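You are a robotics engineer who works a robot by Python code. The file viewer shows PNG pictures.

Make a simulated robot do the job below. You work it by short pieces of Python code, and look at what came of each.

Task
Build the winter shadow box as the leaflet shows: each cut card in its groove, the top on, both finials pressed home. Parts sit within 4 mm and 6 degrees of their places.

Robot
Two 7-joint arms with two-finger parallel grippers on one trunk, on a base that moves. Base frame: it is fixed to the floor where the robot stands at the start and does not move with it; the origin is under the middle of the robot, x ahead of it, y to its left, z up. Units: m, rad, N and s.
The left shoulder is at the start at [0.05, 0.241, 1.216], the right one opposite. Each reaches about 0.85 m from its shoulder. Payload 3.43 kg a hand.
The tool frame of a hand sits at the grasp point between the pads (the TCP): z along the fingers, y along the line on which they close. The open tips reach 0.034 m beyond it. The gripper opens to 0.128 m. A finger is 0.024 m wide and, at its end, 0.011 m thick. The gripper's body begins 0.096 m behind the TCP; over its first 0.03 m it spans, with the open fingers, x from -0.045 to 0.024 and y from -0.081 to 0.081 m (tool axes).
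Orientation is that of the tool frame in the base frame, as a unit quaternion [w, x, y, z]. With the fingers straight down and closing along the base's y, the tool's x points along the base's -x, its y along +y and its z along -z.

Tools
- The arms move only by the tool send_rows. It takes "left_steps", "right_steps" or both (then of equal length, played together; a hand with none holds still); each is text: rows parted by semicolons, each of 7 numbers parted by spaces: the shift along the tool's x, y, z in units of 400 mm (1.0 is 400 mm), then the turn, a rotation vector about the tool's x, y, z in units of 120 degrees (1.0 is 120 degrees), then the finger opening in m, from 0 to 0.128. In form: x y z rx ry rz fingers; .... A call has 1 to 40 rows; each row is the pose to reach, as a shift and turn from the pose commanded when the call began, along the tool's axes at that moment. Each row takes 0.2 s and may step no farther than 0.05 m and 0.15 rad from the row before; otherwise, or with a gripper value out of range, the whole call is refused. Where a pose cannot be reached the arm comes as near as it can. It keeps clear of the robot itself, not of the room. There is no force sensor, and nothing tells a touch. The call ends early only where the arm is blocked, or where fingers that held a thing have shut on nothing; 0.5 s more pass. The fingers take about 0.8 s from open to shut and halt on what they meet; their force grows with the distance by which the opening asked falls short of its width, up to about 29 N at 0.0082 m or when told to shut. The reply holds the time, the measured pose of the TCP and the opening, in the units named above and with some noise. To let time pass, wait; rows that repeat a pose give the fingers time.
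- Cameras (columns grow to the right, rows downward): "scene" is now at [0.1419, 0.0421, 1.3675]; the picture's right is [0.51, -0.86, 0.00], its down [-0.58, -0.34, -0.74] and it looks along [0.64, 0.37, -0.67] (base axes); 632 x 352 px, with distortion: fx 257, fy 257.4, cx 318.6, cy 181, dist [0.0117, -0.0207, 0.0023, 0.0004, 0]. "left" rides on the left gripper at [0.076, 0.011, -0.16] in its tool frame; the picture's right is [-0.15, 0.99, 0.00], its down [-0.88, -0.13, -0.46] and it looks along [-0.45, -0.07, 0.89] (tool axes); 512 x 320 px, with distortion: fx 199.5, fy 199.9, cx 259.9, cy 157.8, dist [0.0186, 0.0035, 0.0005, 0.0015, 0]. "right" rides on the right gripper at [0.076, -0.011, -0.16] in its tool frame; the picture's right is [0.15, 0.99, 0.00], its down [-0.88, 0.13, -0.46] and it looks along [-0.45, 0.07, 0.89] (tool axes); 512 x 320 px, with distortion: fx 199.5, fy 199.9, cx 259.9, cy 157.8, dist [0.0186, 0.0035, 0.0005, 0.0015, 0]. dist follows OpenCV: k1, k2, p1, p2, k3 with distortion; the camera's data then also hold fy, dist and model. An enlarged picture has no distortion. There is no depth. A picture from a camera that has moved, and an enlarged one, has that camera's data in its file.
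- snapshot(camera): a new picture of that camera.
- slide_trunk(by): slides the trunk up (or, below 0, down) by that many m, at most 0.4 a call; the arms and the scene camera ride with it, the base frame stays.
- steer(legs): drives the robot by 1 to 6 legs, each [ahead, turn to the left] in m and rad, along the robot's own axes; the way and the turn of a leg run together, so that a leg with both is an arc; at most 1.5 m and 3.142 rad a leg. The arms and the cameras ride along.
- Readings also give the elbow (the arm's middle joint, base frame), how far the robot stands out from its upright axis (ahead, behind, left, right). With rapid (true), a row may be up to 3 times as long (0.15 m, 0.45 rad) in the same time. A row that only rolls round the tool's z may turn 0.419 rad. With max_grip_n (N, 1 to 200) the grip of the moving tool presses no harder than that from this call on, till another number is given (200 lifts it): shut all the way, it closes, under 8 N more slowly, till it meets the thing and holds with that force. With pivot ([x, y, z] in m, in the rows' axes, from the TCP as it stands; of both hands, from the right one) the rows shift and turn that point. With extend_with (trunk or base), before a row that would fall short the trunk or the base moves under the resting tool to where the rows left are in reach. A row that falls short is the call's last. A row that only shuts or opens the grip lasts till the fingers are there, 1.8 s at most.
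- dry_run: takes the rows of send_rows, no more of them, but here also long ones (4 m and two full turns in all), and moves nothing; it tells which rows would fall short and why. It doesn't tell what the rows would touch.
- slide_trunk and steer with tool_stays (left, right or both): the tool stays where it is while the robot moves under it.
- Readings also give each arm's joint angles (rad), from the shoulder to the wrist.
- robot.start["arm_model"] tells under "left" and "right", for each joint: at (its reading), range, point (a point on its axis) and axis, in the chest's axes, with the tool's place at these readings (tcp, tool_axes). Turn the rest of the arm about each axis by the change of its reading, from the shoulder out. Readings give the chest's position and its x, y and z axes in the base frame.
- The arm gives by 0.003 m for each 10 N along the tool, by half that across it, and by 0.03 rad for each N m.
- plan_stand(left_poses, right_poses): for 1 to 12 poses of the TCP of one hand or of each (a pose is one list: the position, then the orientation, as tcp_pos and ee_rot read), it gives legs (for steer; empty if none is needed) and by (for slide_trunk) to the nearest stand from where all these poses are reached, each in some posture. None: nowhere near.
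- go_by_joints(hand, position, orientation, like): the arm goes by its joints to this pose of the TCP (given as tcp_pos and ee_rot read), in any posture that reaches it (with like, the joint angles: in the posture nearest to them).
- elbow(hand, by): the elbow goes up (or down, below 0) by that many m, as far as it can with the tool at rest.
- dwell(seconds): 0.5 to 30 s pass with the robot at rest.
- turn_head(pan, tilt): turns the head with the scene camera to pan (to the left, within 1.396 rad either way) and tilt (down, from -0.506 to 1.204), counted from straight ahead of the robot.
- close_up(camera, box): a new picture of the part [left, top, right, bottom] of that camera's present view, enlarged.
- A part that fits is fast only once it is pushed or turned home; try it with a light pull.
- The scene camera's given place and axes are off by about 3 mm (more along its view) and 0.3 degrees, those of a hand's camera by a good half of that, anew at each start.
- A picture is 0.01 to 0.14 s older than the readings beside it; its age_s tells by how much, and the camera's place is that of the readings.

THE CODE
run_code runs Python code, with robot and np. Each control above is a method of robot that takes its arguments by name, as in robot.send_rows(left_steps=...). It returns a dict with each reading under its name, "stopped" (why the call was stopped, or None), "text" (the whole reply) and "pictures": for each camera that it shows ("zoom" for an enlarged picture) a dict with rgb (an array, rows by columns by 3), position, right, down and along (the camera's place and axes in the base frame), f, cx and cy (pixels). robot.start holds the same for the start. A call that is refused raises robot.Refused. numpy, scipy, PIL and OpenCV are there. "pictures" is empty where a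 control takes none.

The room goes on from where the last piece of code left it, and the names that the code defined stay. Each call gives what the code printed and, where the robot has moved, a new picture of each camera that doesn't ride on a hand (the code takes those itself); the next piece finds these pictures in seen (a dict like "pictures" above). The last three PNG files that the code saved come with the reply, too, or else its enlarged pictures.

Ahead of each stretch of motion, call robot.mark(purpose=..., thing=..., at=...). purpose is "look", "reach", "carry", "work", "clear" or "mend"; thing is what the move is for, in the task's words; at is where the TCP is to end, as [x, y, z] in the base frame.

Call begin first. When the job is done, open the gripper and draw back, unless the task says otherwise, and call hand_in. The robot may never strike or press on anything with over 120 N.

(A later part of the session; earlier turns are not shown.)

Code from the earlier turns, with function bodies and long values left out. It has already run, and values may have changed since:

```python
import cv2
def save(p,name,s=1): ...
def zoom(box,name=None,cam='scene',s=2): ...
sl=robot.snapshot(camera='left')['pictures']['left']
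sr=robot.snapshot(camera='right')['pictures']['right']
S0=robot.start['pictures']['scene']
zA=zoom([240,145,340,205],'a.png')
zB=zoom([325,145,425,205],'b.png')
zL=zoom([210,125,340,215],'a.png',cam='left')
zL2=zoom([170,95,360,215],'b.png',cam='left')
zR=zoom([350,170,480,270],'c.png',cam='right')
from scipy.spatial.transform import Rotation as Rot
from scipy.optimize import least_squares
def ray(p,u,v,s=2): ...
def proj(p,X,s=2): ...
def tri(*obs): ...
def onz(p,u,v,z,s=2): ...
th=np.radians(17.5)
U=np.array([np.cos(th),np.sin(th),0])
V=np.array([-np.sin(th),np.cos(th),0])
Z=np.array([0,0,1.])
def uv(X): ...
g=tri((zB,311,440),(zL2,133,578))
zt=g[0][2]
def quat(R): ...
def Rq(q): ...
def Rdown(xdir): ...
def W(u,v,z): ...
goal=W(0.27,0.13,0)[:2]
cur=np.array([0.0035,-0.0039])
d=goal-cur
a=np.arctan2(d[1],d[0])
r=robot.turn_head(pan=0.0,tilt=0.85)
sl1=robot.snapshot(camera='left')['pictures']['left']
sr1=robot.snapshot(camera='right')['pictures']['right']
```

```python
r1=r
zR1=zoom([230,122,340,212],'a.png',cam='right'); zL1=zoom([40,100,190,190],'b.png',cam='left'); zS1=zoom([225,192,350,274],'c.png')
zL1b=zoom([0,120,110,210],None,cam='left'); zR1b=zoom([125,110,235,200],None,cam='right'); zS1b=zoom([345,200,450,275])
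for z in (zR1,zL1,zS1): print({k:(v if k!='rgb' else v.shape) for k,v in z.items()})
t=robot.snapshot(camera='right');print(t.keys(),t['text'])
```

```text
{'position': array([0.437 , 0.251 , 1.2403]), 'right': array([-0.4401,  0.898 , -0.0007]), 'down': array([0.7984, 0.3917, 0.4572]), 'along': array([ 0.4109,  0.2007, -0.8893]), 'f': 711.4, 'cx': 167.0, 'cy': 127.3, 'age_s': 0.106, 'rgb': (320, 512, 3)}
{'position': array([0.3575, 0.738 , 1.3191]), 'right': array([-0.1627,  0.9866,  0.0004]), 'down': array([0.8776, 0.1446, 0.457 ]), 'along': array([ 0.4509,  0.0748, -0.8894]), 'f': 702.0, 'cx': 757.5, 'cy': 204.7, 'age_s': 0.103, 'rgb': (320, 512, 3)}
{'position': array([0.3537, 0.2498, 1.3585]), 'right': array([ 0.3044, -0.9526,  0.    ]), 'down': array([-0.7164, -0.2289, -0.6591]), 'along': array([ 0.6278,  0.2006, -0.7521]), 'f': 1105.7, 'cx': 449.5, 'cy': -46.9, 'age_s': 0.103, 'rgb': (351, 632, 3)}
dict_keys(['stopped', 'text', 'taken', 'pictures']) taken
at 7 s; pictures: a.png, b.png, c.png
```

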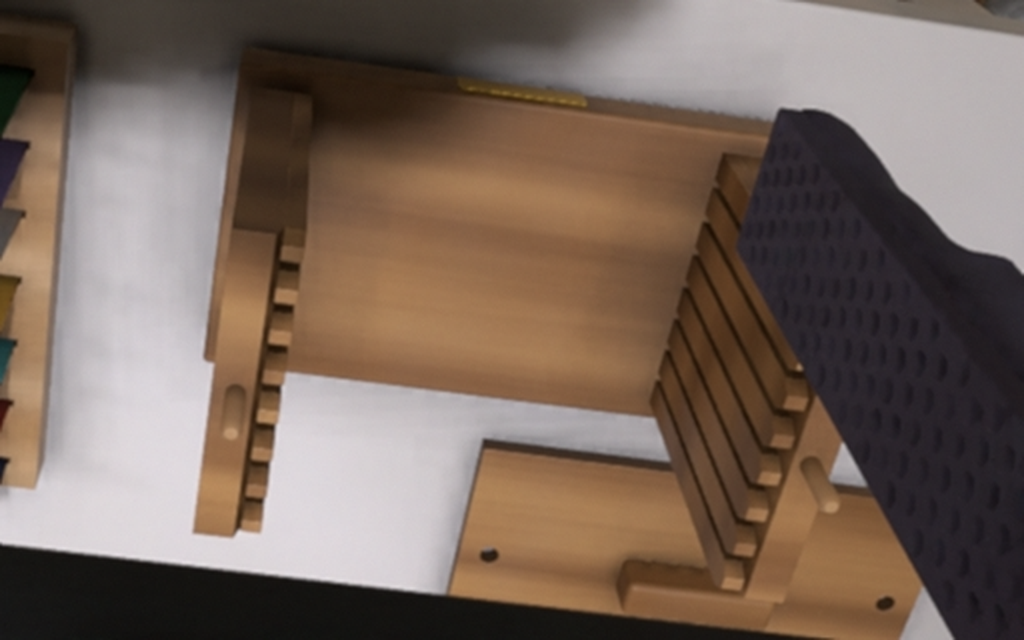

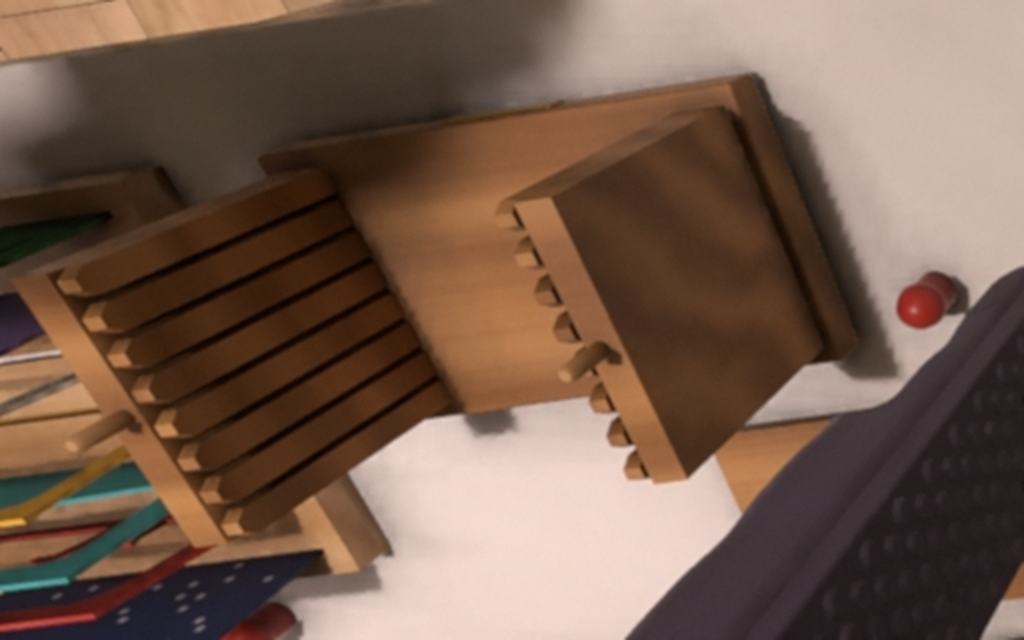

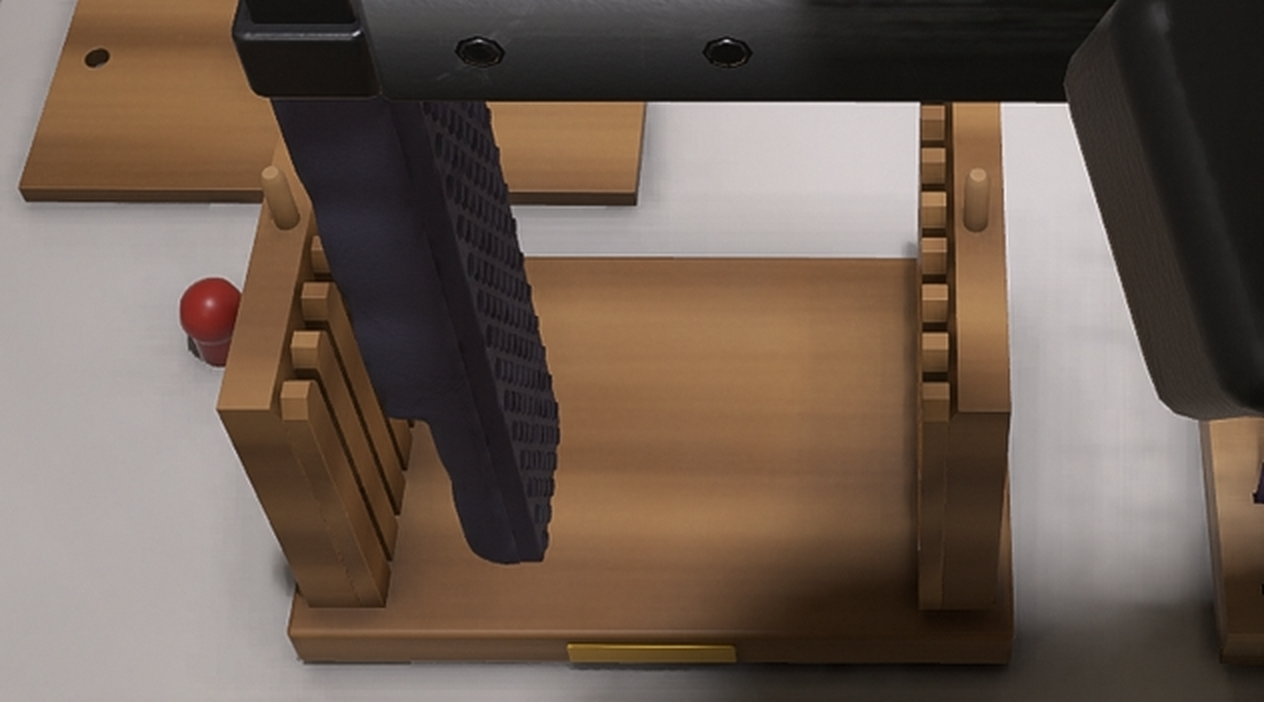

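```python
from scipy.spatial.transform import Slerp
cmd={h:[np.array(r1[h+'_tcp_pos']),Rq(r1[h+'_ee_rot']),0.128] for h in('left','right')}
last=r1
def rows_of(h,poses):
    p0,R0,_=cmd[h];out=[]
    for p,R,g in poses:
        d=R0.T@(p-p0)/0.4; w=Rot.from_matrix(R0.T@R).as_rotvec()/np.radians(120)
        out.append(' '.join('%.6f'%x for x in (*d,*w,g)))
    return '; '.join(out)
def send(h,poses,dry=False,**kw):
    global last
    txt=rows_of(h,poses)
    if dry:
        r=robot.dry_run(**{h+'_steps':txt});print(len(poses),'rows:',r['text'][:600]);return r
    r=robot.send_rows(**{h+'_steps':txt},**kw);last=r
    cmd[h]=[poses[-1][0].copy(),poses[-1][1].copy(),poses[-1][2]]
    P=np.array(r[h+'_tcp_pos']);e=Rot.from_matrix(Rq(r[h+'_ee_rot'])@cmd[h][1].T).as_rotvec()
    print(h,len(poses),'rows t',r['time'],'uvz',uv(P),'err mm',(uv(P-cmd[h][0])*1000).round(1),'rot err mrad',(uv(e)*1000).round(0),'grip',r[h+'_grip_width'],'stopped',r['stopped'])
    if r['stopped']: print(r['text'])
    return r
def path(h,pts,R=None,g=None,step=0.04,rad=0.03,rspan=(0,1),gspan=(0,1),nmin=2,start=None):
    p0,R0,g0=start or cmd[h]
    R=R0 if R is None else R; g=g0 if g is None else g
    P=[p0]+[np.array(p,float) for p in pts];C=[P[0]]
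    rads=rad if isinstance(rad,(list,tuple)) else [rad]*len(P)
    for i in range(1,len(P)-1):
        a,b=P[i-1]-P[i],P[i+1]-P[i];la,lb=np.linalg.norm(a),np.linalg.norm(b)
        A=P[i]+a/la*min(rads[i-1],la*(1 if i==1 else .5));B=P[i]+b/lb*min(rads[i-1],lb*(1 if i==len(P)-2 else .5))
        for t in np.linspace(0,1,12): C.append((1-t)**2*A+2*t*(1-t)*P[i]+t*t*B)
    C.append(P[-1]);C=np.array(C);S=np.r_[0,np.cumsum(np.linalg.norm(np.diff(C,axis=0),axis=1)+1e-12)]
    ang=Rot.from_matrix(R0.T@R).magnitude()
    tt=np.linspace(0,1,401);vel=np.minimum(1,np.minimum(tt,1-tt)/0.25+0.1);ss=np.r_[0,np.cumsum((vel[1:]+vel[:-1])/2)];pk=400/ss[-1];ss/=ss[-1]
    n=max(nmin,int(np.ceil(pk*max(S[-1]/step,ang/(rspan[1]-rspan[0])/0.14))))
    sl_=Slerp([0,1],Rot.from_matrix([R0,R]));out=[]
    for k in range(1,n+1):
        s=np.interp(k/n,tt,ss);f=lambda sp:float(np.clip((s-sp[0])/(sp[1]-sp[0]),0,1))
        out.append((np.array([np.interp(s*S[-1],S,C[:,j]) for j in range(3)]),sl_(f(rspan)).as_matrix(),g0+(g-g0)*f(gspan)))
    return out
RC=Rot.from_rotvec(Z*np.radians(-0.45)).as_matrix()@Rdown(V)
ps=path('right',[W(0.79,-0.02,1.04),W(0.819,-0.040,0.985)],RC,0.018,rad=0.06,rspan=(0,.9),gspan=(0,.8))
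d=send('right',ps,dry=True)
```

```text
16 rows: every row is in reach
at 7 s; pictures: scene
```

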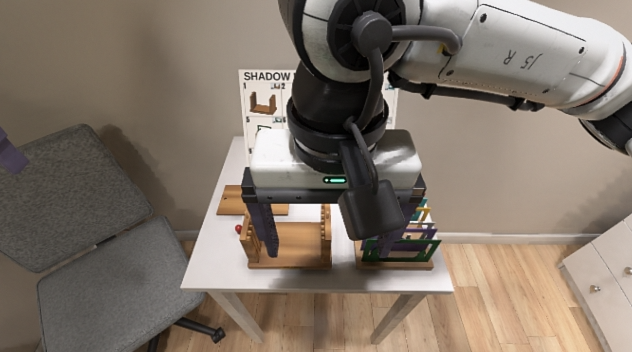

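```python
def mark(p,t,at): robot.mark(purpose=p,thing=t,at=[float(x) for x in at])
mark('reach','navy sky card',W(0.819,-0.04,0.915))
r2=send('right',ps);print(r2['text'])
def snap(c): return robot.snapshot(camera=c)['pictures'][c]
sr2=snap('right');sl2=snap('left');save(sr2,'a.png',2);save(sl2,'b.png',2)
```

```text
right 16 rows t 10.7 uvz [ 0.8167 -0.0402  0.9842] err mm [-2.3 -0.2 -0.8] rot err mrad [0. 0. 2.] grip 0.0182 stopped None
time: 10.7
left_tcp_pos: [0.4317, 0.7492, 1.1597]
left_ee_rot: [0.0, -0.154, 0.988, 0.0]
left_grip_width: 0.1283
left_joint angles: [-0.098, 2.047, 0.279, 1.728, 2.065, -1.648, 0.267]
left_elbow: [0.1348, 0.7194, 1.3629]
right_tcp_pos: [0.791, 0.2072, 0.9842]
right_ee_rot: [0.0, 0.594, 0.805, 0.0]
right_grip_width: 0.0182
right_joint angles: [1.583, 0.517, -1.585, 1.319, -1.56, 1.566, -0.754]
right_elbow: [0.6434, -0.0525, 1.2211]
right joints allow a turn about the tool's z of: [3.665, -2.094]
trunk travel left (down, up): [-0.387, 0.014]
robot x, y, heading: [0.2133, 0.2037, 0.312]
stands out: [0.617, 0.28, 0.582, 0.44]
chest position: [0.2128, 0.2052, 1.2188]
chest axes: [[0.9522, 0.3054, 0.0001], [-0.3054, 0.9522, 0.0], [-0.0001, -0.0001, 1.0]]
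head pan, tilt: [-0.002, 0.852]
at 11 s; pictures: scene, a.png, b.png
```

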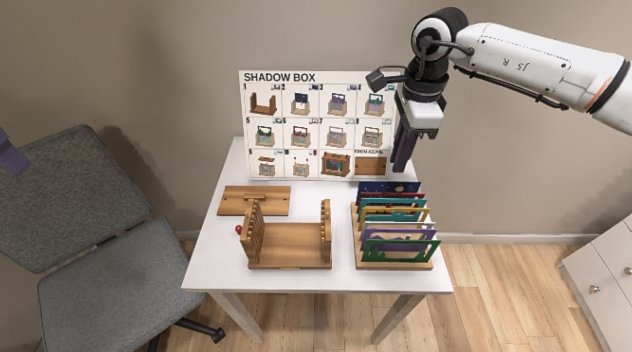

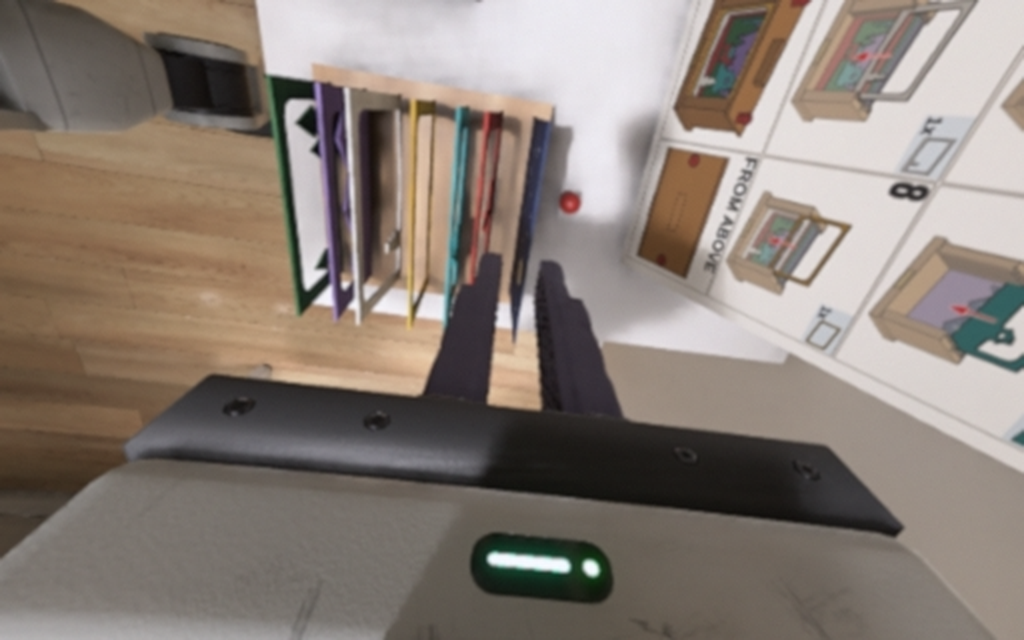

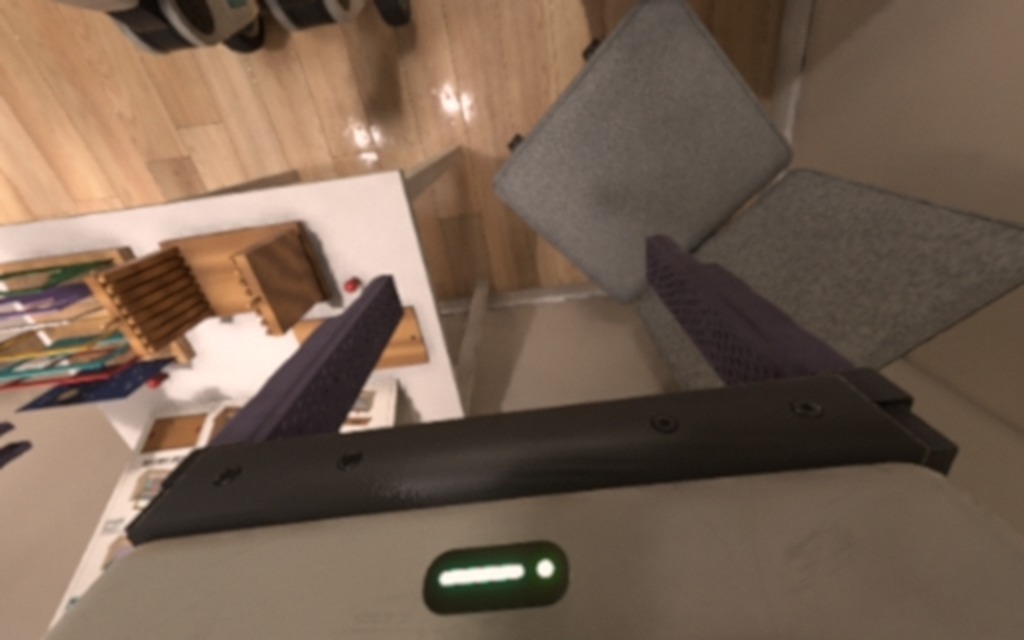

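```python
zS2=zoom([228,194,345,272],'a.png'); zS2b=zoom([345,175,450,272],'b.png'); zR2=zoom([125,25,305,180],'c.png',cam='right')
zS2t=zoom([205,172,310,230]); zS2f=zoom([350,140,455,198]); zL2_=zoom([40,100,190,190],cam='left'); zL2b=zoom([0,125,110,240],cam='left')
for z in (zS2,zS2b,zR2,zL2_): print({k:(v if k!='rgb' else v.shape) for k,v in z.items()})
```

```text
{'position': array([0.3536, 0.2498, 1.3609]), 'right': array([ 0.3043, -0.9526,  0.    ]), 'down': array([-0.7164, -0.2288, -0.6591]), 'along': array([ 0.6279,  0.2006, -0.752 ]), 'f': 1162.3, 'cx': 460.8, 'cy': -58.4, 'age_s': 0.101, 'rgb': (351, 632, 3)}
{'position': array([0.3536, 0.2498, 1.3609]), 'right': array([ 0.3043, -0.9526,  0.    ]), 'down': array([-0.7164, -0.2288, -0.6591]), 'along': array([ 0.6279,  0.2006, -0.752 ]), 'f': 933.6, 'cx': 30.0, 'cy': 22.2, 'age_s': 0.101, 'rgb': (351, 632, 3)}
{'position': array([0.7587, 0.2756, 1.1443]), 'right': array([0.9022, 0.4313, 0.0002]), 'down': array([ 0.3835, -0.8025,  0.4571]), 'along': array([ 0.1973, -0.4124, -0.8894]), 'f': 415.7, 'cx': 348.6, 'cy': 273.8, 'age_s': 0.103, 'rgb': (320, 512, 3)}
{'position': array([0.3574, 0.7379, 1.3191]), 'right': array([-0.1627,  0.9866,  0.0002]), 'down': array([0.8775, 0.1446, 0.4571]), 'along': array([ 0.451 ,  0.0746, -0.8894]), 'f': 702.0, 'cx': 757.5, 'cy': 204.7, 'age_s': 0.101, 'rgb': (320, 512, 3)}
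at 11 s; pictures: a.png, b.png, c.png
```

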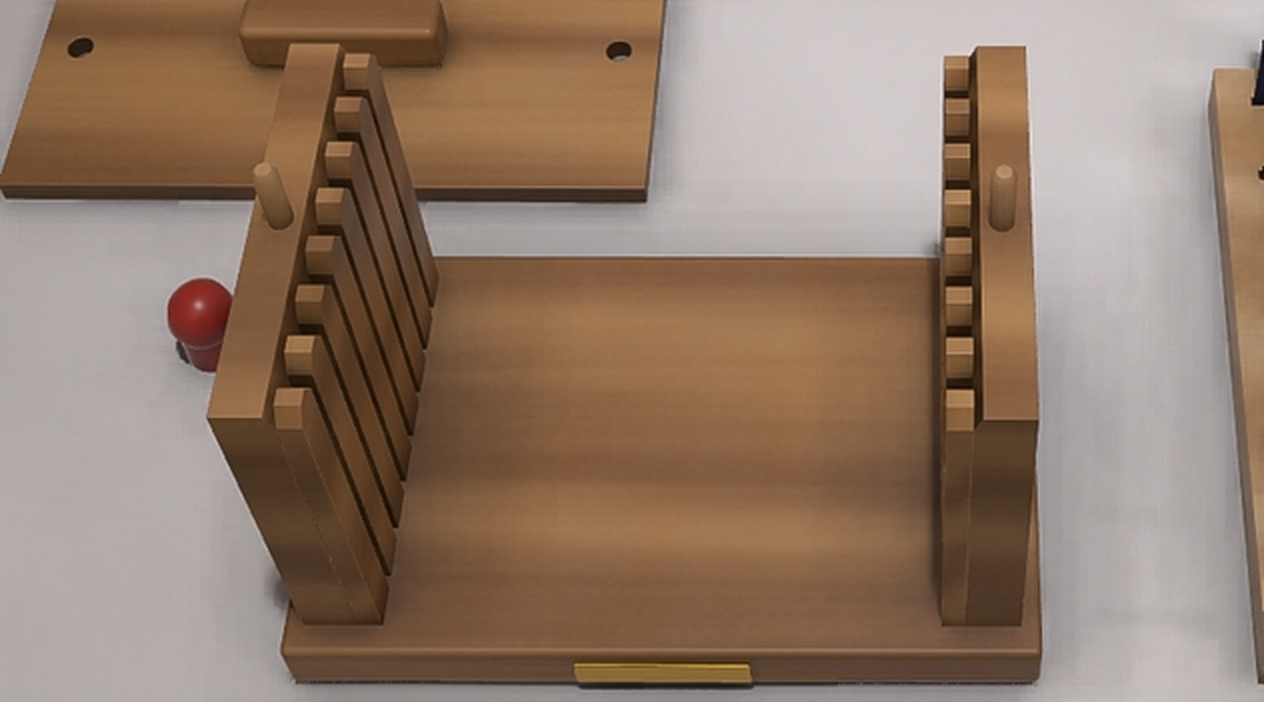

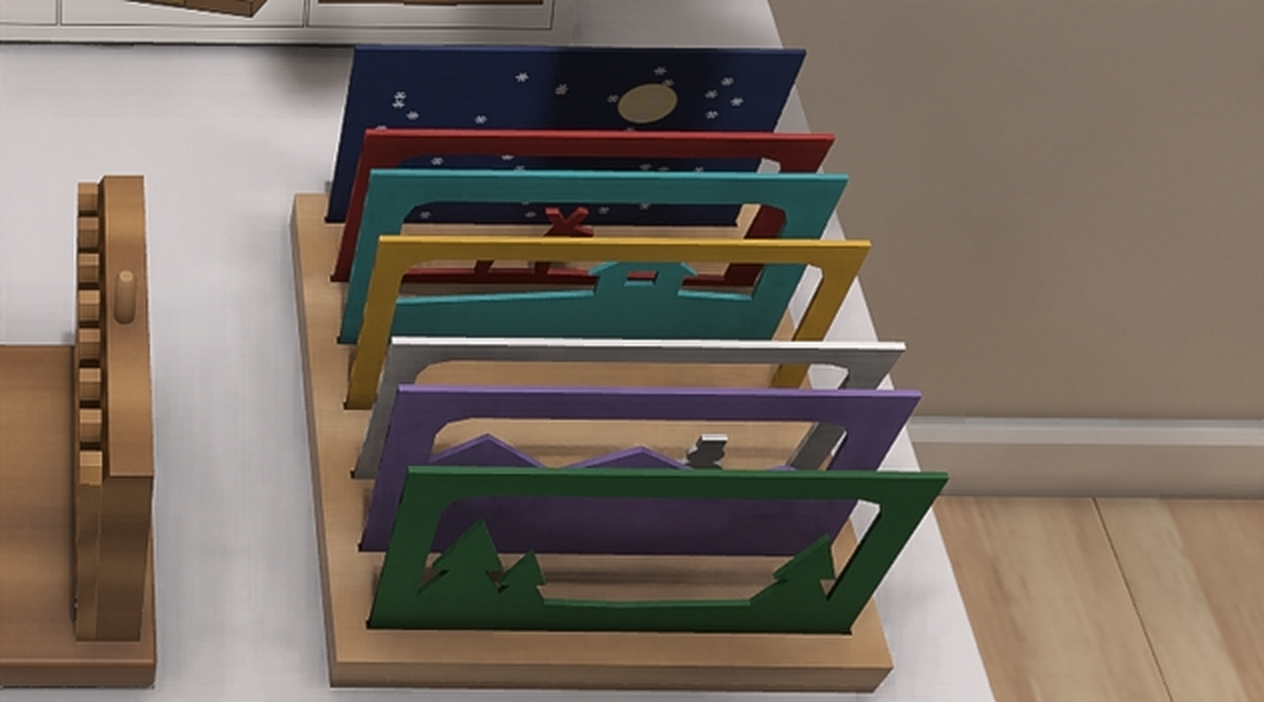

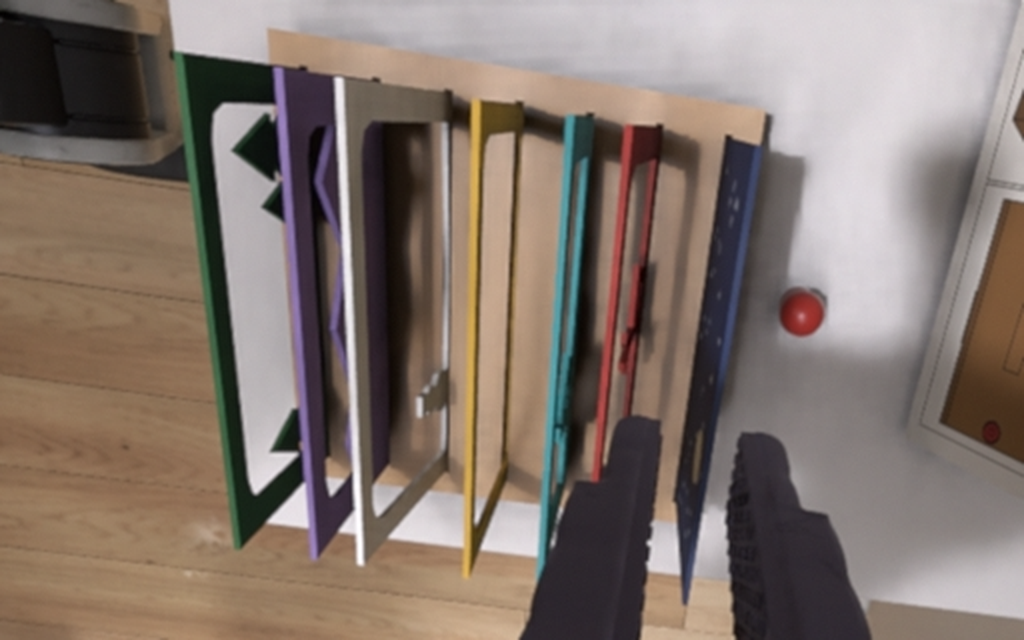

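```python
save(zS2t,'a.png',2);save(zS2f,'b.png',2);save(zL2b,'c.png',2)
```

```text
at 11 s; pictures: a.png, b.png, c.png
```

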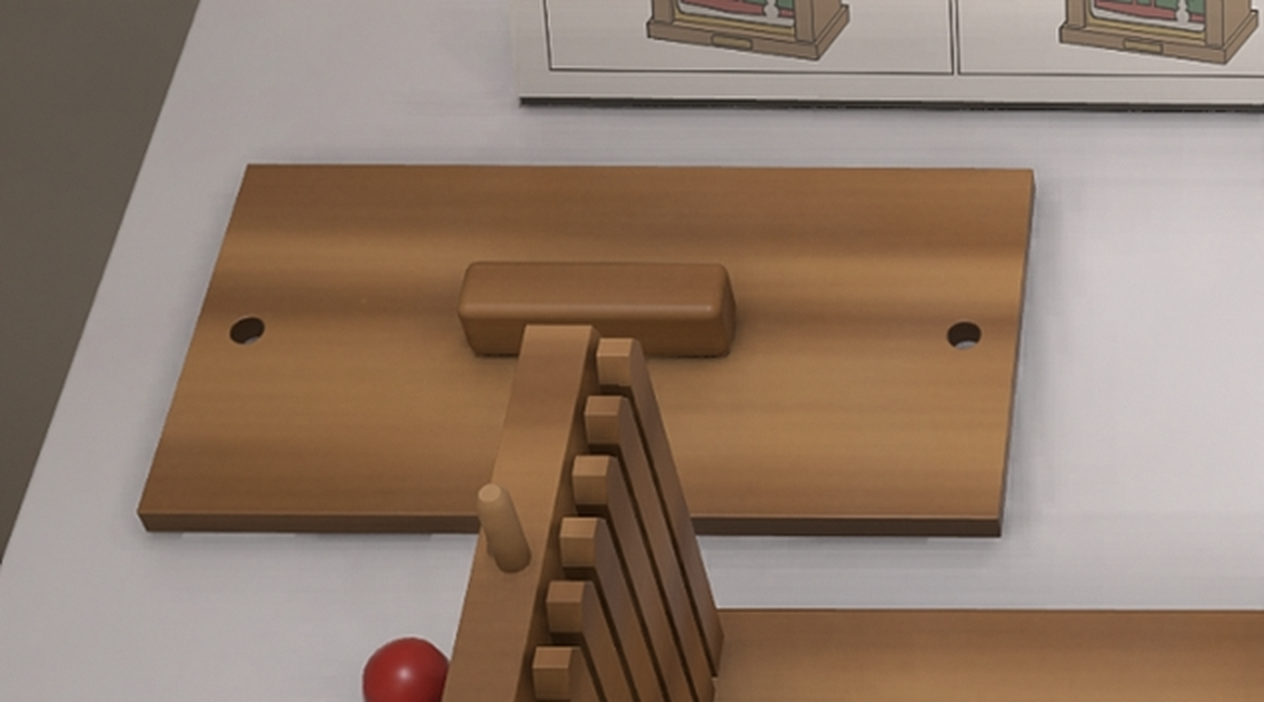

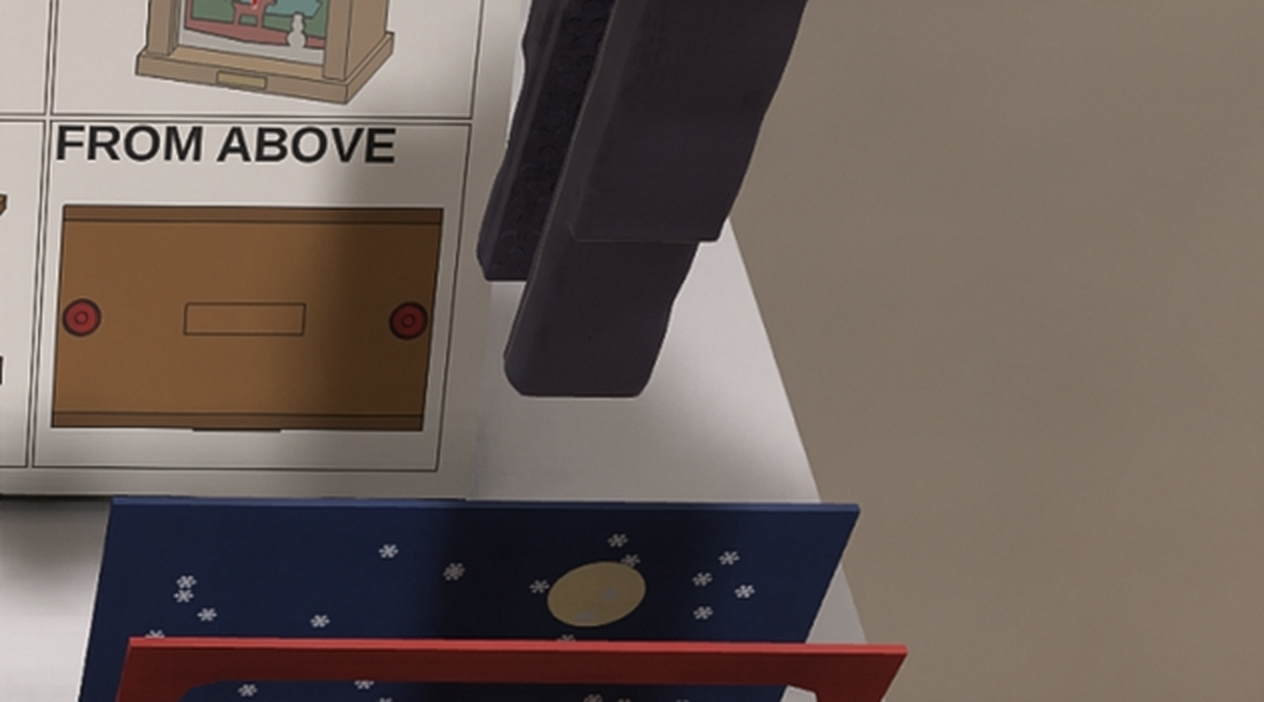

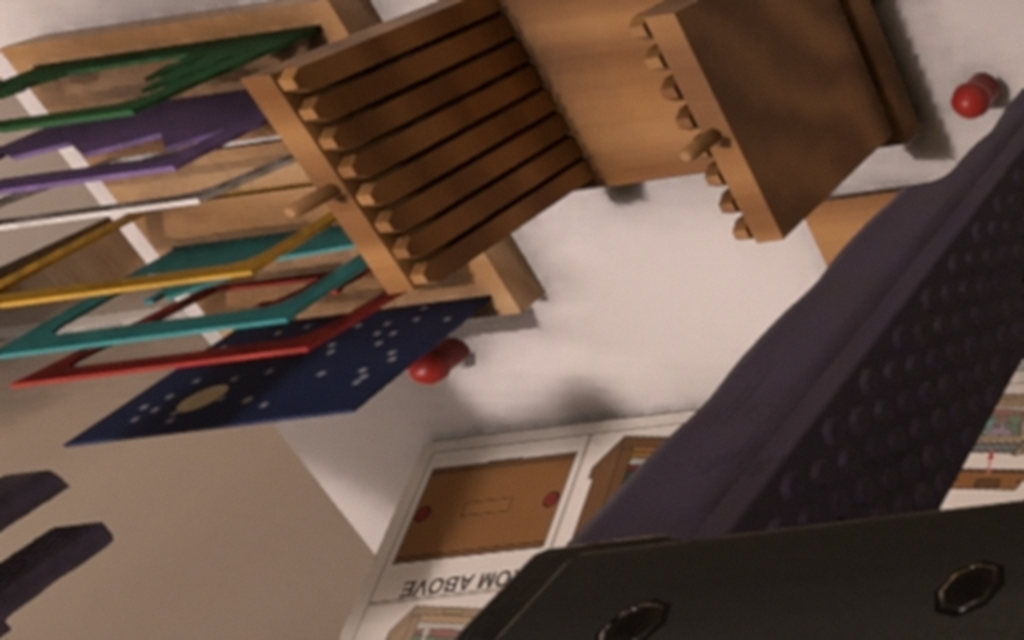

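```python
views={'zA':(zA,'scene','s0'),'zB':(zB,'scene','s0'),'zL':(zL,'left','l0'),'zR':(zR,'right','r0'),'zR1':(zR1,'right','r1'),'zL1':(zL1,'left','l1'),'zS1':(zS1,'scene','s1'),
'zS2':(zS2,'scene','s2'),'zS2t':(zS2t,'scene','s2'),'zS2b':(zS2b,'scene','s2'),'zR2':(zR2,'right','r2'),'zL2b':(zL2b,'left','l2')}
OB={'zA':dict(LFo=(264,264),LFi=(311,269),LBo=(411,27),LBi=(452,32),RFo=(994,373),RFi=(945,366),RBo=(1077,118),RBi=(1033,112),hL=(243,136),hR=(745,210),tFR=(741,320),tFL=(143,229),tBL=(269,43),tBR=(825,121),pL=(357,79),pR=(1010,171)),
'zL':dict(LFo=(527,298),LFi=(495,312),LBo=(639,513),LBi=(608,524),RFo=(74,489),hL=(891,404),hR=(551,533),tFR=(485,461),tFL=(882,305),tBL=(946,474),f1=(689,295)),
'zR':dict(LFo=(743,436),LFi=(708,438)),
'zR1':dict(RFo=(233,228),RFi=(276,233),RBo=(194,532),RBi=(234,535),LBo=(783,601),LBi=(745,597),hL=(885,603),hR=(489,555),tFR=(484,446),pR=(231,433),pL=(831,506)),
'zL1':dict(LFo=(551,198),LFi=(515,203),LBo=(687,478),LBi=(654,482),RFo=(13,279),RFi=(47,274),RBo=(194,547),RBi=(225,543),f1=(920,306),pL=(565,376),pR=(71,445)),
'zS1':dict(LFo=(218,409),LFi=(270,409),RFo=(1009,412),RFi=(958,412),hL=(97,57),f1=(212,309),pL=(270,174),pR=(978,176)),
'zS2':dict(LFo=(207,418),LFi=(262,418),LBo=(290,44),LBi=(339,44),RFo=(1037,420),RFi=(984,420),RBo=(1025,46),RBi=(977,46),f1=(200,311),pL=(263,170),pR=(1004,173)),
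'zS2t':dict(hL=(247,330),hR=(964,335),tFR=(1001,519),tFL=(138,513),tBL=(248,164),tBR=(1033,170)),
'zB':dict(navyL=(395,59),navyR=(965,136),redL=(377,138),redR=(966,220),tealL=(369,175),tealR=(967,259),yelL=(356,235),yelR=(968,325),whiteL=(335,327),whiteR=(970,424),purpleL=(326,370),purpleR=(971,468),greenL=(311,441),greenR=(972,546)),
'zS2b':dict(navyL=(355,46),navyR=(806,51),redL=(366,130),redR=(834,136),tealL=(371,171),tealR=(848,176),yelL=(380,238),yelR=(870,243),whiteL=(392,340),whiteR=(905,345),purpleL=(399,387),purpleR=(921,393),greenL=(409,468),greenR=(948,475)),
'zR2':dict(navyL=(760,146),navyR=(686,603),redL=(628,125),tealL=(570,116),yelL=(476,100),yelR=(466,576),whiteL=(340,78),whiteR=(360,565),purpleL=(279,68),purpleR=(314,558),greenL=(180,53),greenR=(237,548),f2=(801,313)),
'zL2b':dict(navyL=(353,409),navyR=(66,444),redL=(306,349),redR=(13,384),tealL=(285,319),yelL=(250,273),whiteL=(199,202),purpleL=(173,168),greenL=(133,112),f2=(429,368))}
def adj(p,e,n=np.zeros(6)):
    M=np.stack([p['right'],p['down'],p['along']],1);q=dict(p)
    q['position']=p['position']+M@e[:3]+n[:3];M2=Rot.from_rotvec(n[3:]).as_matrix()@M@Rot.from_rotvec(e[3:]).as_matrix()
    q['right'],q['down'],q['along']=M2.T;return q
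def tool(r,h): return np.array(r[h+'_tcp_pos']),Rq(r[h+'_ee_rot'])
def intool(p,u,v,T,z=None,y=None):
    o,d=ray(p,u,v);o=T[1].T@(o-T[0]);d=T[1].T@d
    return o+d*((z-o[2])/d[2] if z is not None else (y-o[1])/d[1])
extra=[lambda E:[(intool(adj(zR2,E['right']),660,422,tool(r2,'right'),z=.031)[1]+intool(adj(zR2,E['right']),741,434,tool(r2,'right'),z=.031)[1])/2/0.0003]]
def BA(show=True):
    global CE,PT
    names=sorted({n for o in OB.values() for n in o});grp=sorted({v[2] for v in views.values()});cams=['scene','left','right']
    X0=np.array([tri(*[(views[k][0],*o[n]) for k,o in OB.items() if n in o])[0] for n in names])
    def un(x): return dict(zip(cams,x[:18].reshape(3,6))),dict(zip(grp,x[18:18+6*len(grp)].reshape(-1,6))),dict(zip(names,x[18+6*len(grp):].reshape(-1,3)))
    def f(x,rep=False):
        E,N,P=un(x);res=[]
        for k,o in OB.items():
            p,c,g=views[k];q=adj(p,E[c],N[g]);d=np.atleast_2d(proj(q,np.array([P[n] for n in o])))-np.array(list(o.values()));res+=list(d.ravel()/1.0)
            if rep: print(k,'rms',np.sqrt((d**2).mean()).round(2),'worst',list(o)[np.abs(d).max(1).argmax()],np.abs(d).max().round(1),(N[g]*1000).round(1))
        for c in cams: s=1 if c=='scene' else .55;res+=list(E[c]/(s*np.array([.002,.002,.004,.004,.004,.004])))
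        for g in grp: res+=list(N[g]/np.array([.0002]*3+[.0004]*3)/(3 if g[1:]=='0' else 1))
        for e in extra: res+=e(E)
        return np.array(res)
    s=least_squares(f,np.r_[np.zeros(18+6*len(grp)),X0.ravel()],x_scale=1e-3,loss='soft_l1',f_scale=2)
    f(s.x,show);CE,N,PT=un(s.x);sd=np.sqrt(np.diag(np.linalg.inv(s.jac.T@s.jac)));_,_,SD=un(sd)
    for c in cams: print(c,(CE[c]*1000).round(1))
    if show:
        for n in names: print(n,uv(PT[n]),(SD[n]*1000).round(1))
BA()
print(intool(adj(zS2f,CE['scene']),523,396,tool(r2,'right'),z=.034),intool(adj(zS2f,CE['scene']),640,396,tool(r2,'right'),z=.034),intool(adj(zS2f,CE['scene']),487,280,tool(r2,'right'),y=.0091))
for a in [(660,422),(741,434),(617,425),(779,442)]: print(intool(adj(zR2,CE['right']),*a,tool(r2,'right'),z=.031))
```

```text
zA rms 0.8 worst LFi 2.0 [-1.   0.2  0.2  0.  -0.5 -0.3]
zL rms 0.7 worst tFR 1.9 [-0.2 -0.1  0.3 -0.4 -0.8  0. ]
zR rms 0.67 worst LFi 1.1 [ 0.4 -0.1  0.3  0.4 -0.9 -0.8]
zR1 rms 0.67 worst hR 1.4 [ 0.  -0.  -0.1 -0.1  0.1  0.1]
zL1 rms 0.59 worst RBi 1.5 [-0.  -0.1  0.  -0.1  0.  -0.2]
zS1 rms 0.43 worst LFo 0.8 [-0.  -0.   0.1 -0.   0.   0.1]
zS2 rms 0.41 worst LFi 0.8 [ 0.1 -0.  -0.1  0.   0.  -0. ]
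zS2t rms 0.47 worst hL 1.0 [ 0.1 -0.  -0.1  0.   0.  -0. ]
zB rms 0.43 worst redL 1.3 [-1.   0.2  0.2  0.  -0.5 -0.3]
zS2b rms 0.51 worst redL 1.2 [ 0.1 -0.  -0.1  0.   0.  -0. ]
zR2 rms 0.36 worst whiteR 0.9 [-0.   0.1  0.   0.  -0.  -0. ]
zL2b rms 0.68 worst whiteL 1.4 [-0.   0.1 -0.1  0.2  0.   0.2]
scene [ 1.2 -0.8  2.2 -2.1  0.9 -1.6]
left [-0.3 -1.  -1.1 -1.5  2.5  4.9]
right [ 0.3 -0.3 -2.8  1.7  0.2  1.3]
LBi [0.7572 0.2738 0.9063] [0.6 0.5 1.5]
LBo [0.7573 0.2856 0.9062] [0.6 0.5 1.5]
LFi [0.657  0.2734 0.9057] [0.5 0.5 1.4]
LFo [0.6569 0.2852 0.9058] [0.5 0.5 1.4]
RBi [0.7575 0.1179 0.9063] [0.5 0.4 1.5]
RBo [0.7577 0.1063 0.9064] [0.5 0.4 1.5]
RFi [0.6573 0.1176 0.9057] [0.4 0.3 1.4]
RFo [0.6573 0.1061 0.9058] [0.4 0.3 1.4]
f1 [0.7462 0.3301 0.7989] [0.7 0.6 1.7]
f2 [ 0.8587 -0.0266  0.7989] [0.6 0.6 1.8]
greenL [0.6684 0.0336 0.8899] [0.3 0.3 1.4]
greenR [ 0.667  -0.1159  0.8901] [0.4 0.4 1.5]
hL [0.8466 0.391  0.7864] [1.  1.  1.9]
hR [0.8452 0.2248 0.7874] [0.9 0.7 1.8]
navyL [0.8247 0.033  0.8896] [0.4 0.4 1.5]
navyR [ 0.8239 -0.1169  0.8893] [0.5 0.5 1.6]
pL [0.7072 0.2785 0.926 ] [0.6 0.5 1.5]
pR [0.7073 0.1129 0.9262] [0.5 0.4 1.5]
purpleL [0.6941 0.0336 0.89  ] [0.4 0.3 1.4]
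purpleR [ 0.6931 -0.1161  0.8901] [0.4 0.4 1.5]
redL [0.788  0.0332 0.8902] [0.4 0.4 1.5]
redR [ 0.7877 -0.1166  0.8893] [0.6 0.4 1.6]
tBL [0.8958 0.4025 0.7869] [1.2 1.1 2.1]
tBR [0.8952 0.2127 0.787 ] [1.3 0.9 2.1]
tFL [0.7961 0.4029 0.7859] [0.9 1.  1.9]
tFR [0.796  0.2125 0.7853] [0.9 0.7 1.9]
tealL [0.772  0.0332 0.8899] [0.4 0.4 1.5]
tealR [ 0.7708 -0.1164  0.8904] [0.9 0.4 1.7]
whiteL [0.7102 0.0337 0.8899] [0.4 0.3 1.4]
whiteR [ 0.7089 -0.1163  0.89  ] [0.4 0.4 1.5]
yelL [0.7464 0.0333 0.8901] [0.4 0.4 1.5]
yelR [ 0.7456 -0.1163  0.8897] [0.4 0.4 1.5]
[ 0.009  -0.0196  0.034 ] [-0.0122 -0.0193  0.034 ] [0.0107 0.0091 0.0331]
[ 0.0112 -0.0101  0.031 ]
[0.011  0.0099 0.031 ]
[ 0.0089 -0.0203  0.031 ]
[0.0103 0.0195 0.031 ]
at 11 s; pictures: none, as the robot has not moved
```

```python
A=lambda p,c: adj(p,CE[c])
for y0,y1 in [(57,68),(100,111),(144,155),(190,202),(238,250),(287,299),(338,350),(391,403)]:
    print(uv(onz(A(zS2,'scene'),958,y0,.906))[0].round(4),uv(onz(A(zS2,'scene'),958,y1,.906))[0].round(4),end=' | ')
print();print('floor of frame',uv(tri((A(zS2,'scene'),384,624),(A(zA,'scene'),397,586),(A(zR1,'right'),722,153))[0]))
def sync(h): cmd[h][0],cmd[h][1]=tool(last,h)
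def yaw(deg,x=V): return Rot.from_rotvec(Z*np.radians(deg)).as_matrix()@Rdown(x)
RC=yaw(-0.33);RF=yaw(0.12)
slot={n:(0.6627+0.026*k,-0.0412-0.00012*k) for k,n in enumerate(['green','purple','white','yel','teal','red','navy'])}
sync('right');tg=W(*slot['navy'],0.906)
mark('reach','navy sky card',tg)
ps=path('right',[tg],RC,0.018,step=0.025)
r3=send('right',ps+[(tg,RC,0.0)])
zR3=zoom([200,30,320,190],'a.png',cam='right');zS3=zoom([345,160,450,230],'b.png')
```

```text
0.7546 0.7513 | 0.7418 0.7386 | 0.729 0.7259 | 0.7161 0.7128 | 0.703 0.6998 | 0.6901 0.687 | 0.6771 0.6741 | 0.664 0.6611 | 
floor of frame [0.657  0.2653 0.7999]
right 5 rows t 12.5 uvz [ 0.8202 -0.0429  0.9063] err mm [ 1.5 -1.   0.3] rot err mrad [-2. -1. -0.] grip 0.0008 stopped None
at 13 s; pictures: scene, a.png, b.png
```

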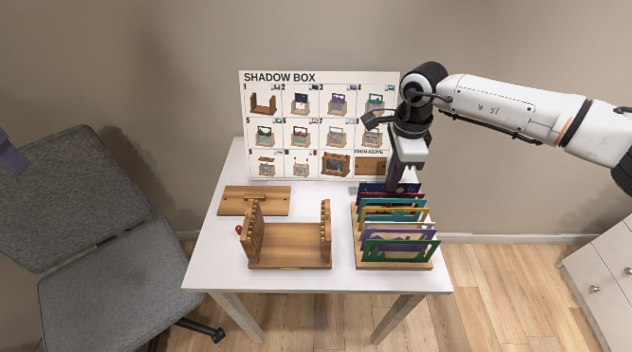

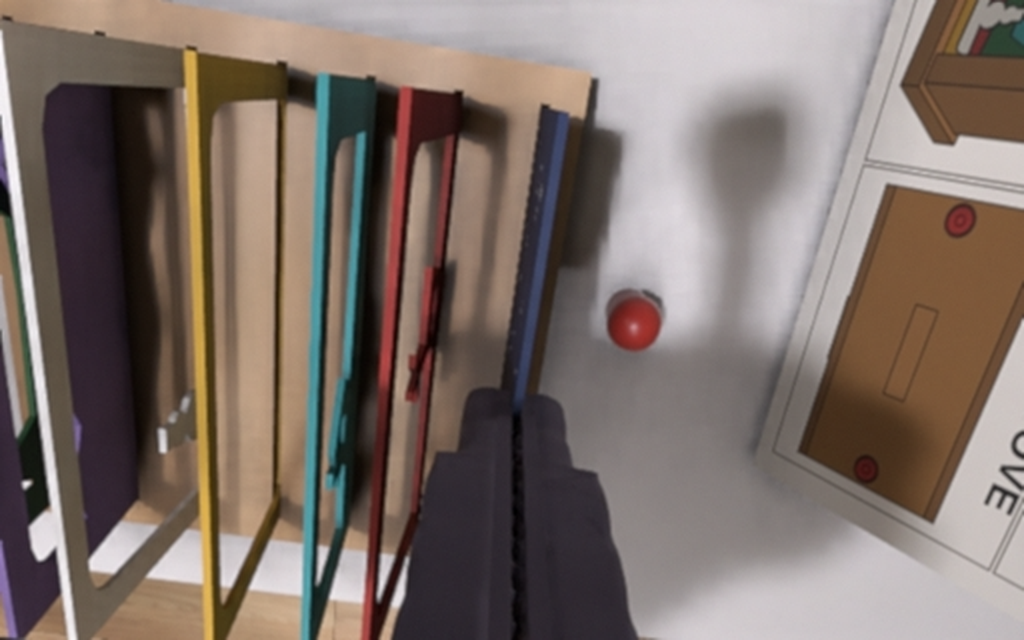

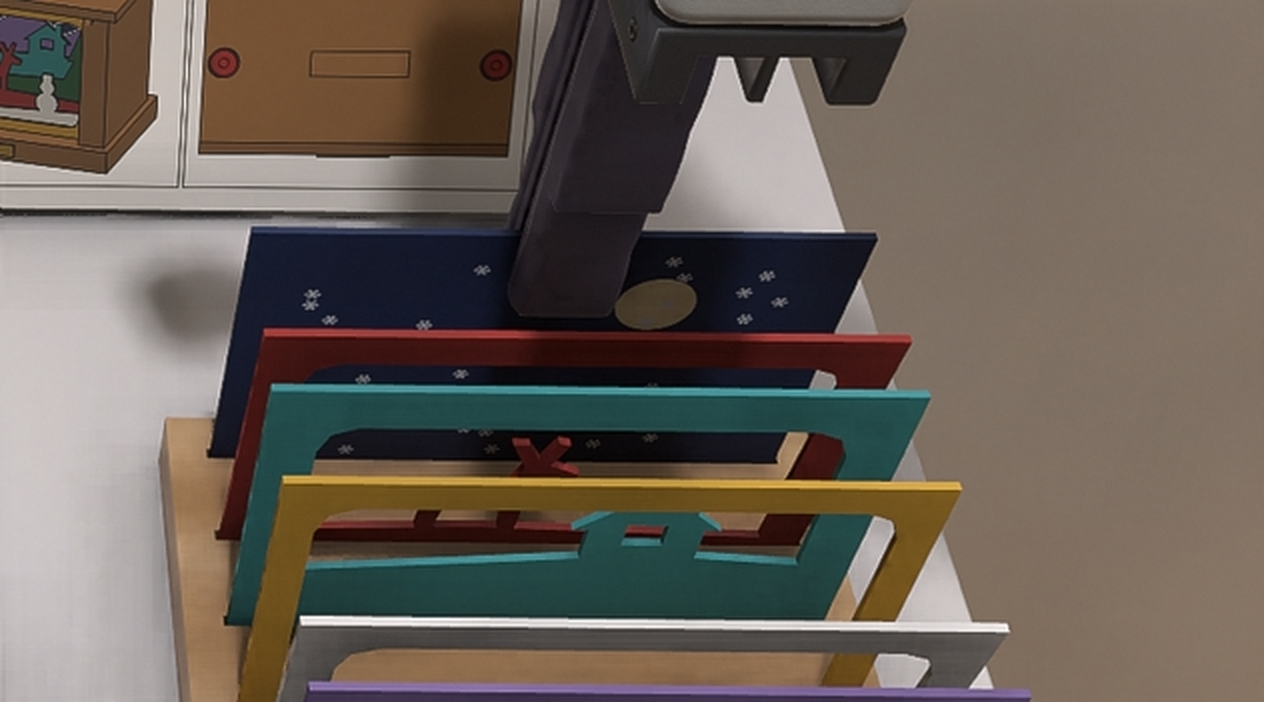

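```python
cmd['right'][0]=cmd['right'][0]+W(0.0015,-0.0005,0.0003)
FU,FV=0.7075,0.1957
gro={n:FU+0.013*(3-k) for k,n in enumerate(['navy','purple','teal','green','red','white','yel'])}
p=cmd['right'][0];u=gro['navy'];v=FV-0.001
mark('carry','navy sky card',W(u,v,0.92))
ps=path('right',[p+Z*(1.06-p[2]),W(u,v,1.06),W(u,v,1.036)],RF,0.0,rad=[0.05,0.03],rspan=(.3,.9))
r4=send('right',ps)
zR4=zoom([210,45,310,150],'a.png',cam='right');zS4=zoom([228,150,345,225],'b.png');zL4=zoom([0,125,150,215],'c.png',cam='left')
```

```text
right 13 rows t 15.6 uvz [0.7467 0.1961 1.0382] err mm [0.2 1.4 2.2] rot err mrad [0. 3. 1.] grip 0.0008 stopped None
at 16 s; pictures: scene, a.png, b.png, c.png
```

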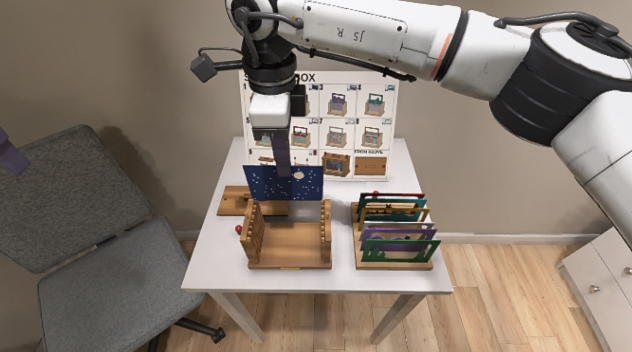

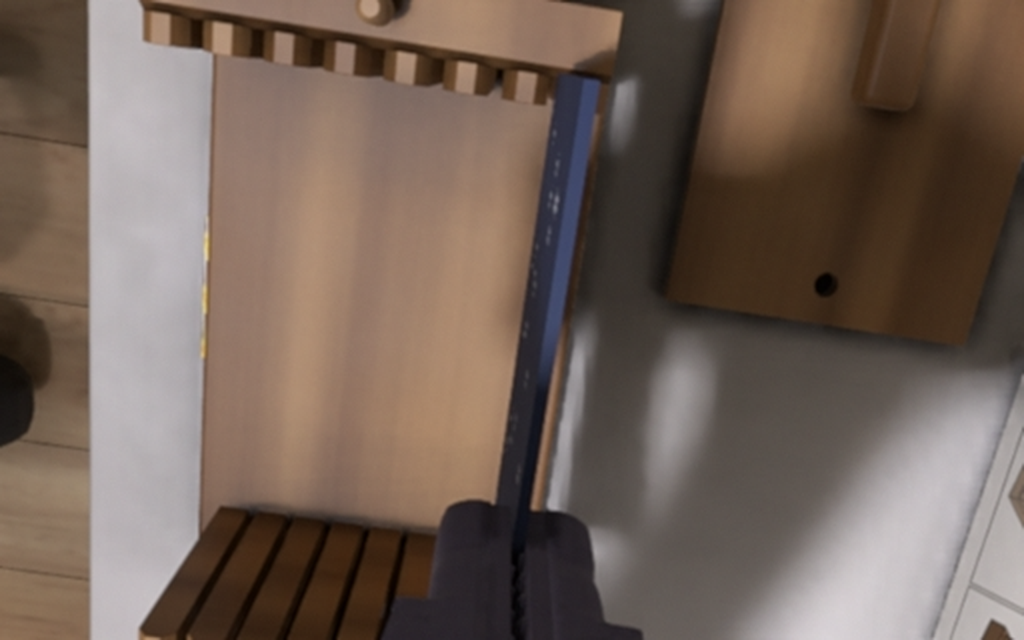

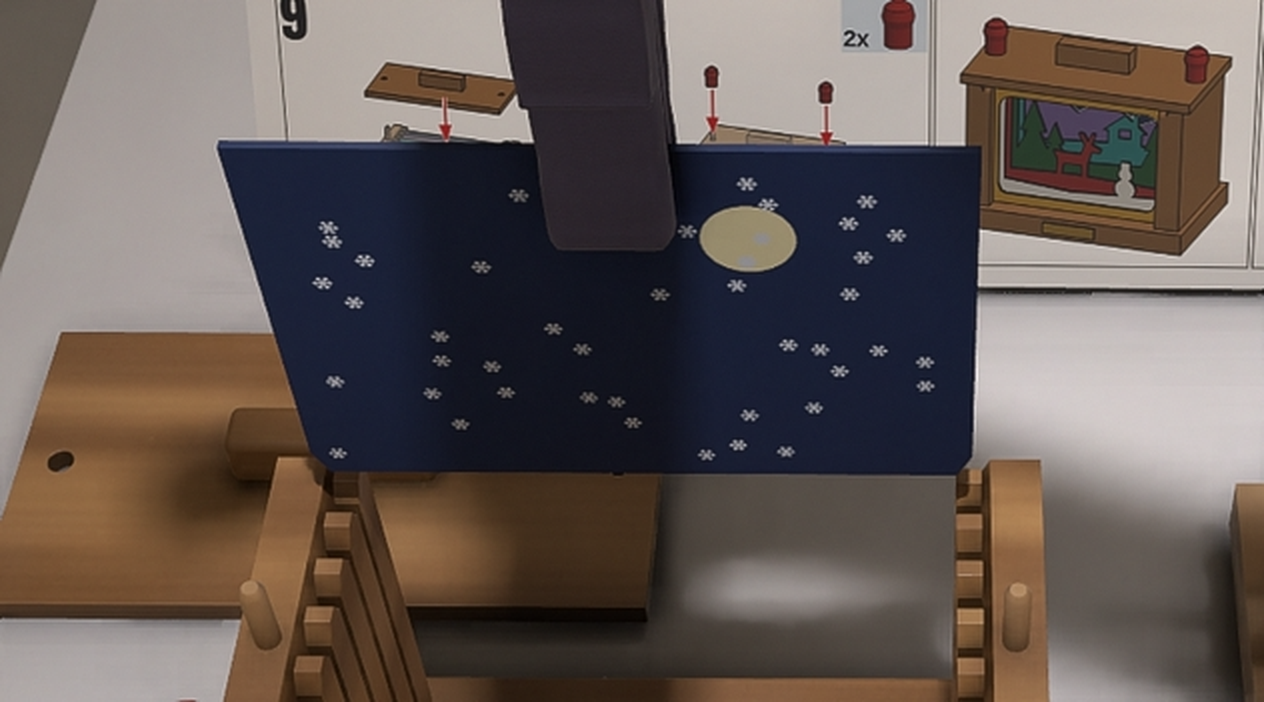

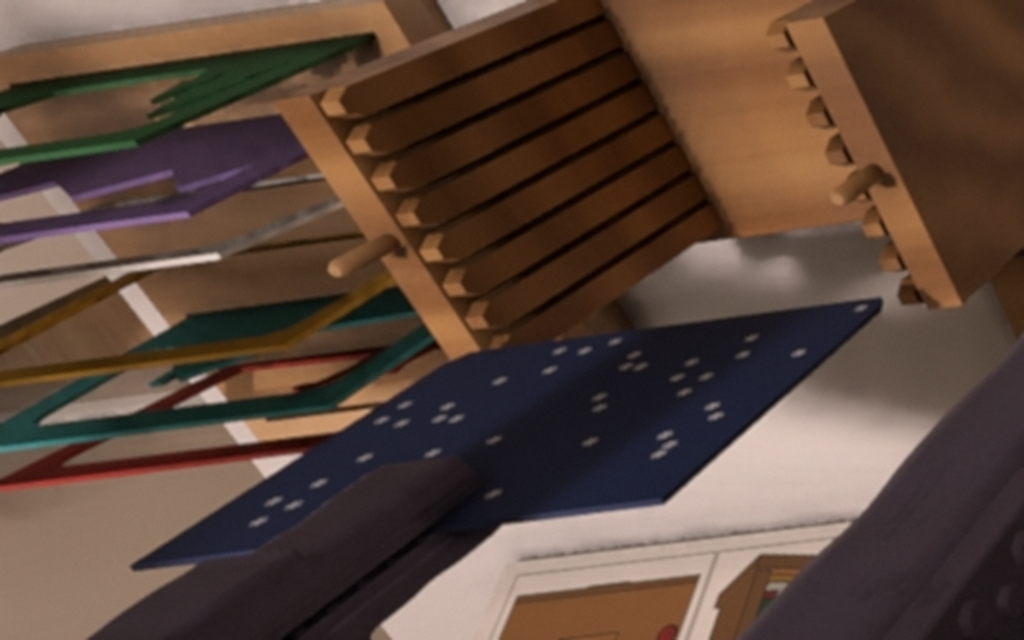

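```python
def onu(p,a,b,u):
    o,d=ray(p,a,b);return o+d*(u-o@U)/(d@U)
q=A(zR4,'right')
print('bottom front edge',uv(onz(q,557,78,.920)),uv(onz(q,498,503,.918)))
print('rib tops',[uv(onz(q,*a,.906)) for a in [(158,28),(222,39),(285,48),(346,58),(407,68),(467,78),(526,87)]])
print('LBo',uv(onz(q,622,12,.906)),'hR',uv(onz(q,826,285,.7865)),'tFR',uv(onz(q,669,296,.7865)))
q=A(zS4,'scene')
for a in [(331,471),(956,474),(312,456),(971,460),(218,148),(980,153)]: print(a,uv(onu(q,*a,.7453)))
print('LBo',uv(onz(q,278,457,.906)),'RBo',uv(onz(q,1041,461,.906)))
print(tri((q,218,144),(A(zL4,'left'),664,500)),uv(tri((q,218,144),(A(zL4,'left'),664,500))[0]))
```

```text
bottom front edge [0.7444 0.2726 0.92  ] [0.7453 0.1807 0.918 ]
rib tops [array([0.66  , 0.2696, 0.906 ]), array([0.6735, 0.2695, 0.906 ]), array([0.6868, 0.2698, 0.906 ]), array([0.6998, 0.2698, 0.906 ]), array([0.7128, 0.2698, 0.906 ]), array([0.7258, 0.2698, 0.906 ]), array([0.7386, 0.2699, 0.906 ])]
LBo [0.7564 0.2868 0.906 ] hR [0.8448 0.2258 0.7865] tFR [0.7952 0.215  0.7865]
(331, 471) [0.7453 0.2691 0.9174]
(956, 474) [0.7453 0.1262 0.9173]
(312, 456) [0.7453 0.2723 0.923 ]
(971, 460) [0.7453 0.1228 0.9226]
(218, 148) [0.7453 0.2716 1.0225]
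(980, 153) [0.7453 0.1224 1.022 ]
LBo [0.7578 0.2858 0.906 ] RBo [0.7577 0.106  0.906 ]
(array([0.6308, 0.4843, 1.0215]), [np.float64(0.1), np.float64(0.1)]) [0.7472 0.2722 1.0215]
at 16 s; pictures: none, as the robot has not moved
```

```python
zR4b=zoom([185,25,285,88],'a.png',cam='right');zR4c=zoom([185,110,285,173],'b.png',cam='right')
```

```text
at 16 s; pictures: a.png, b.png
```

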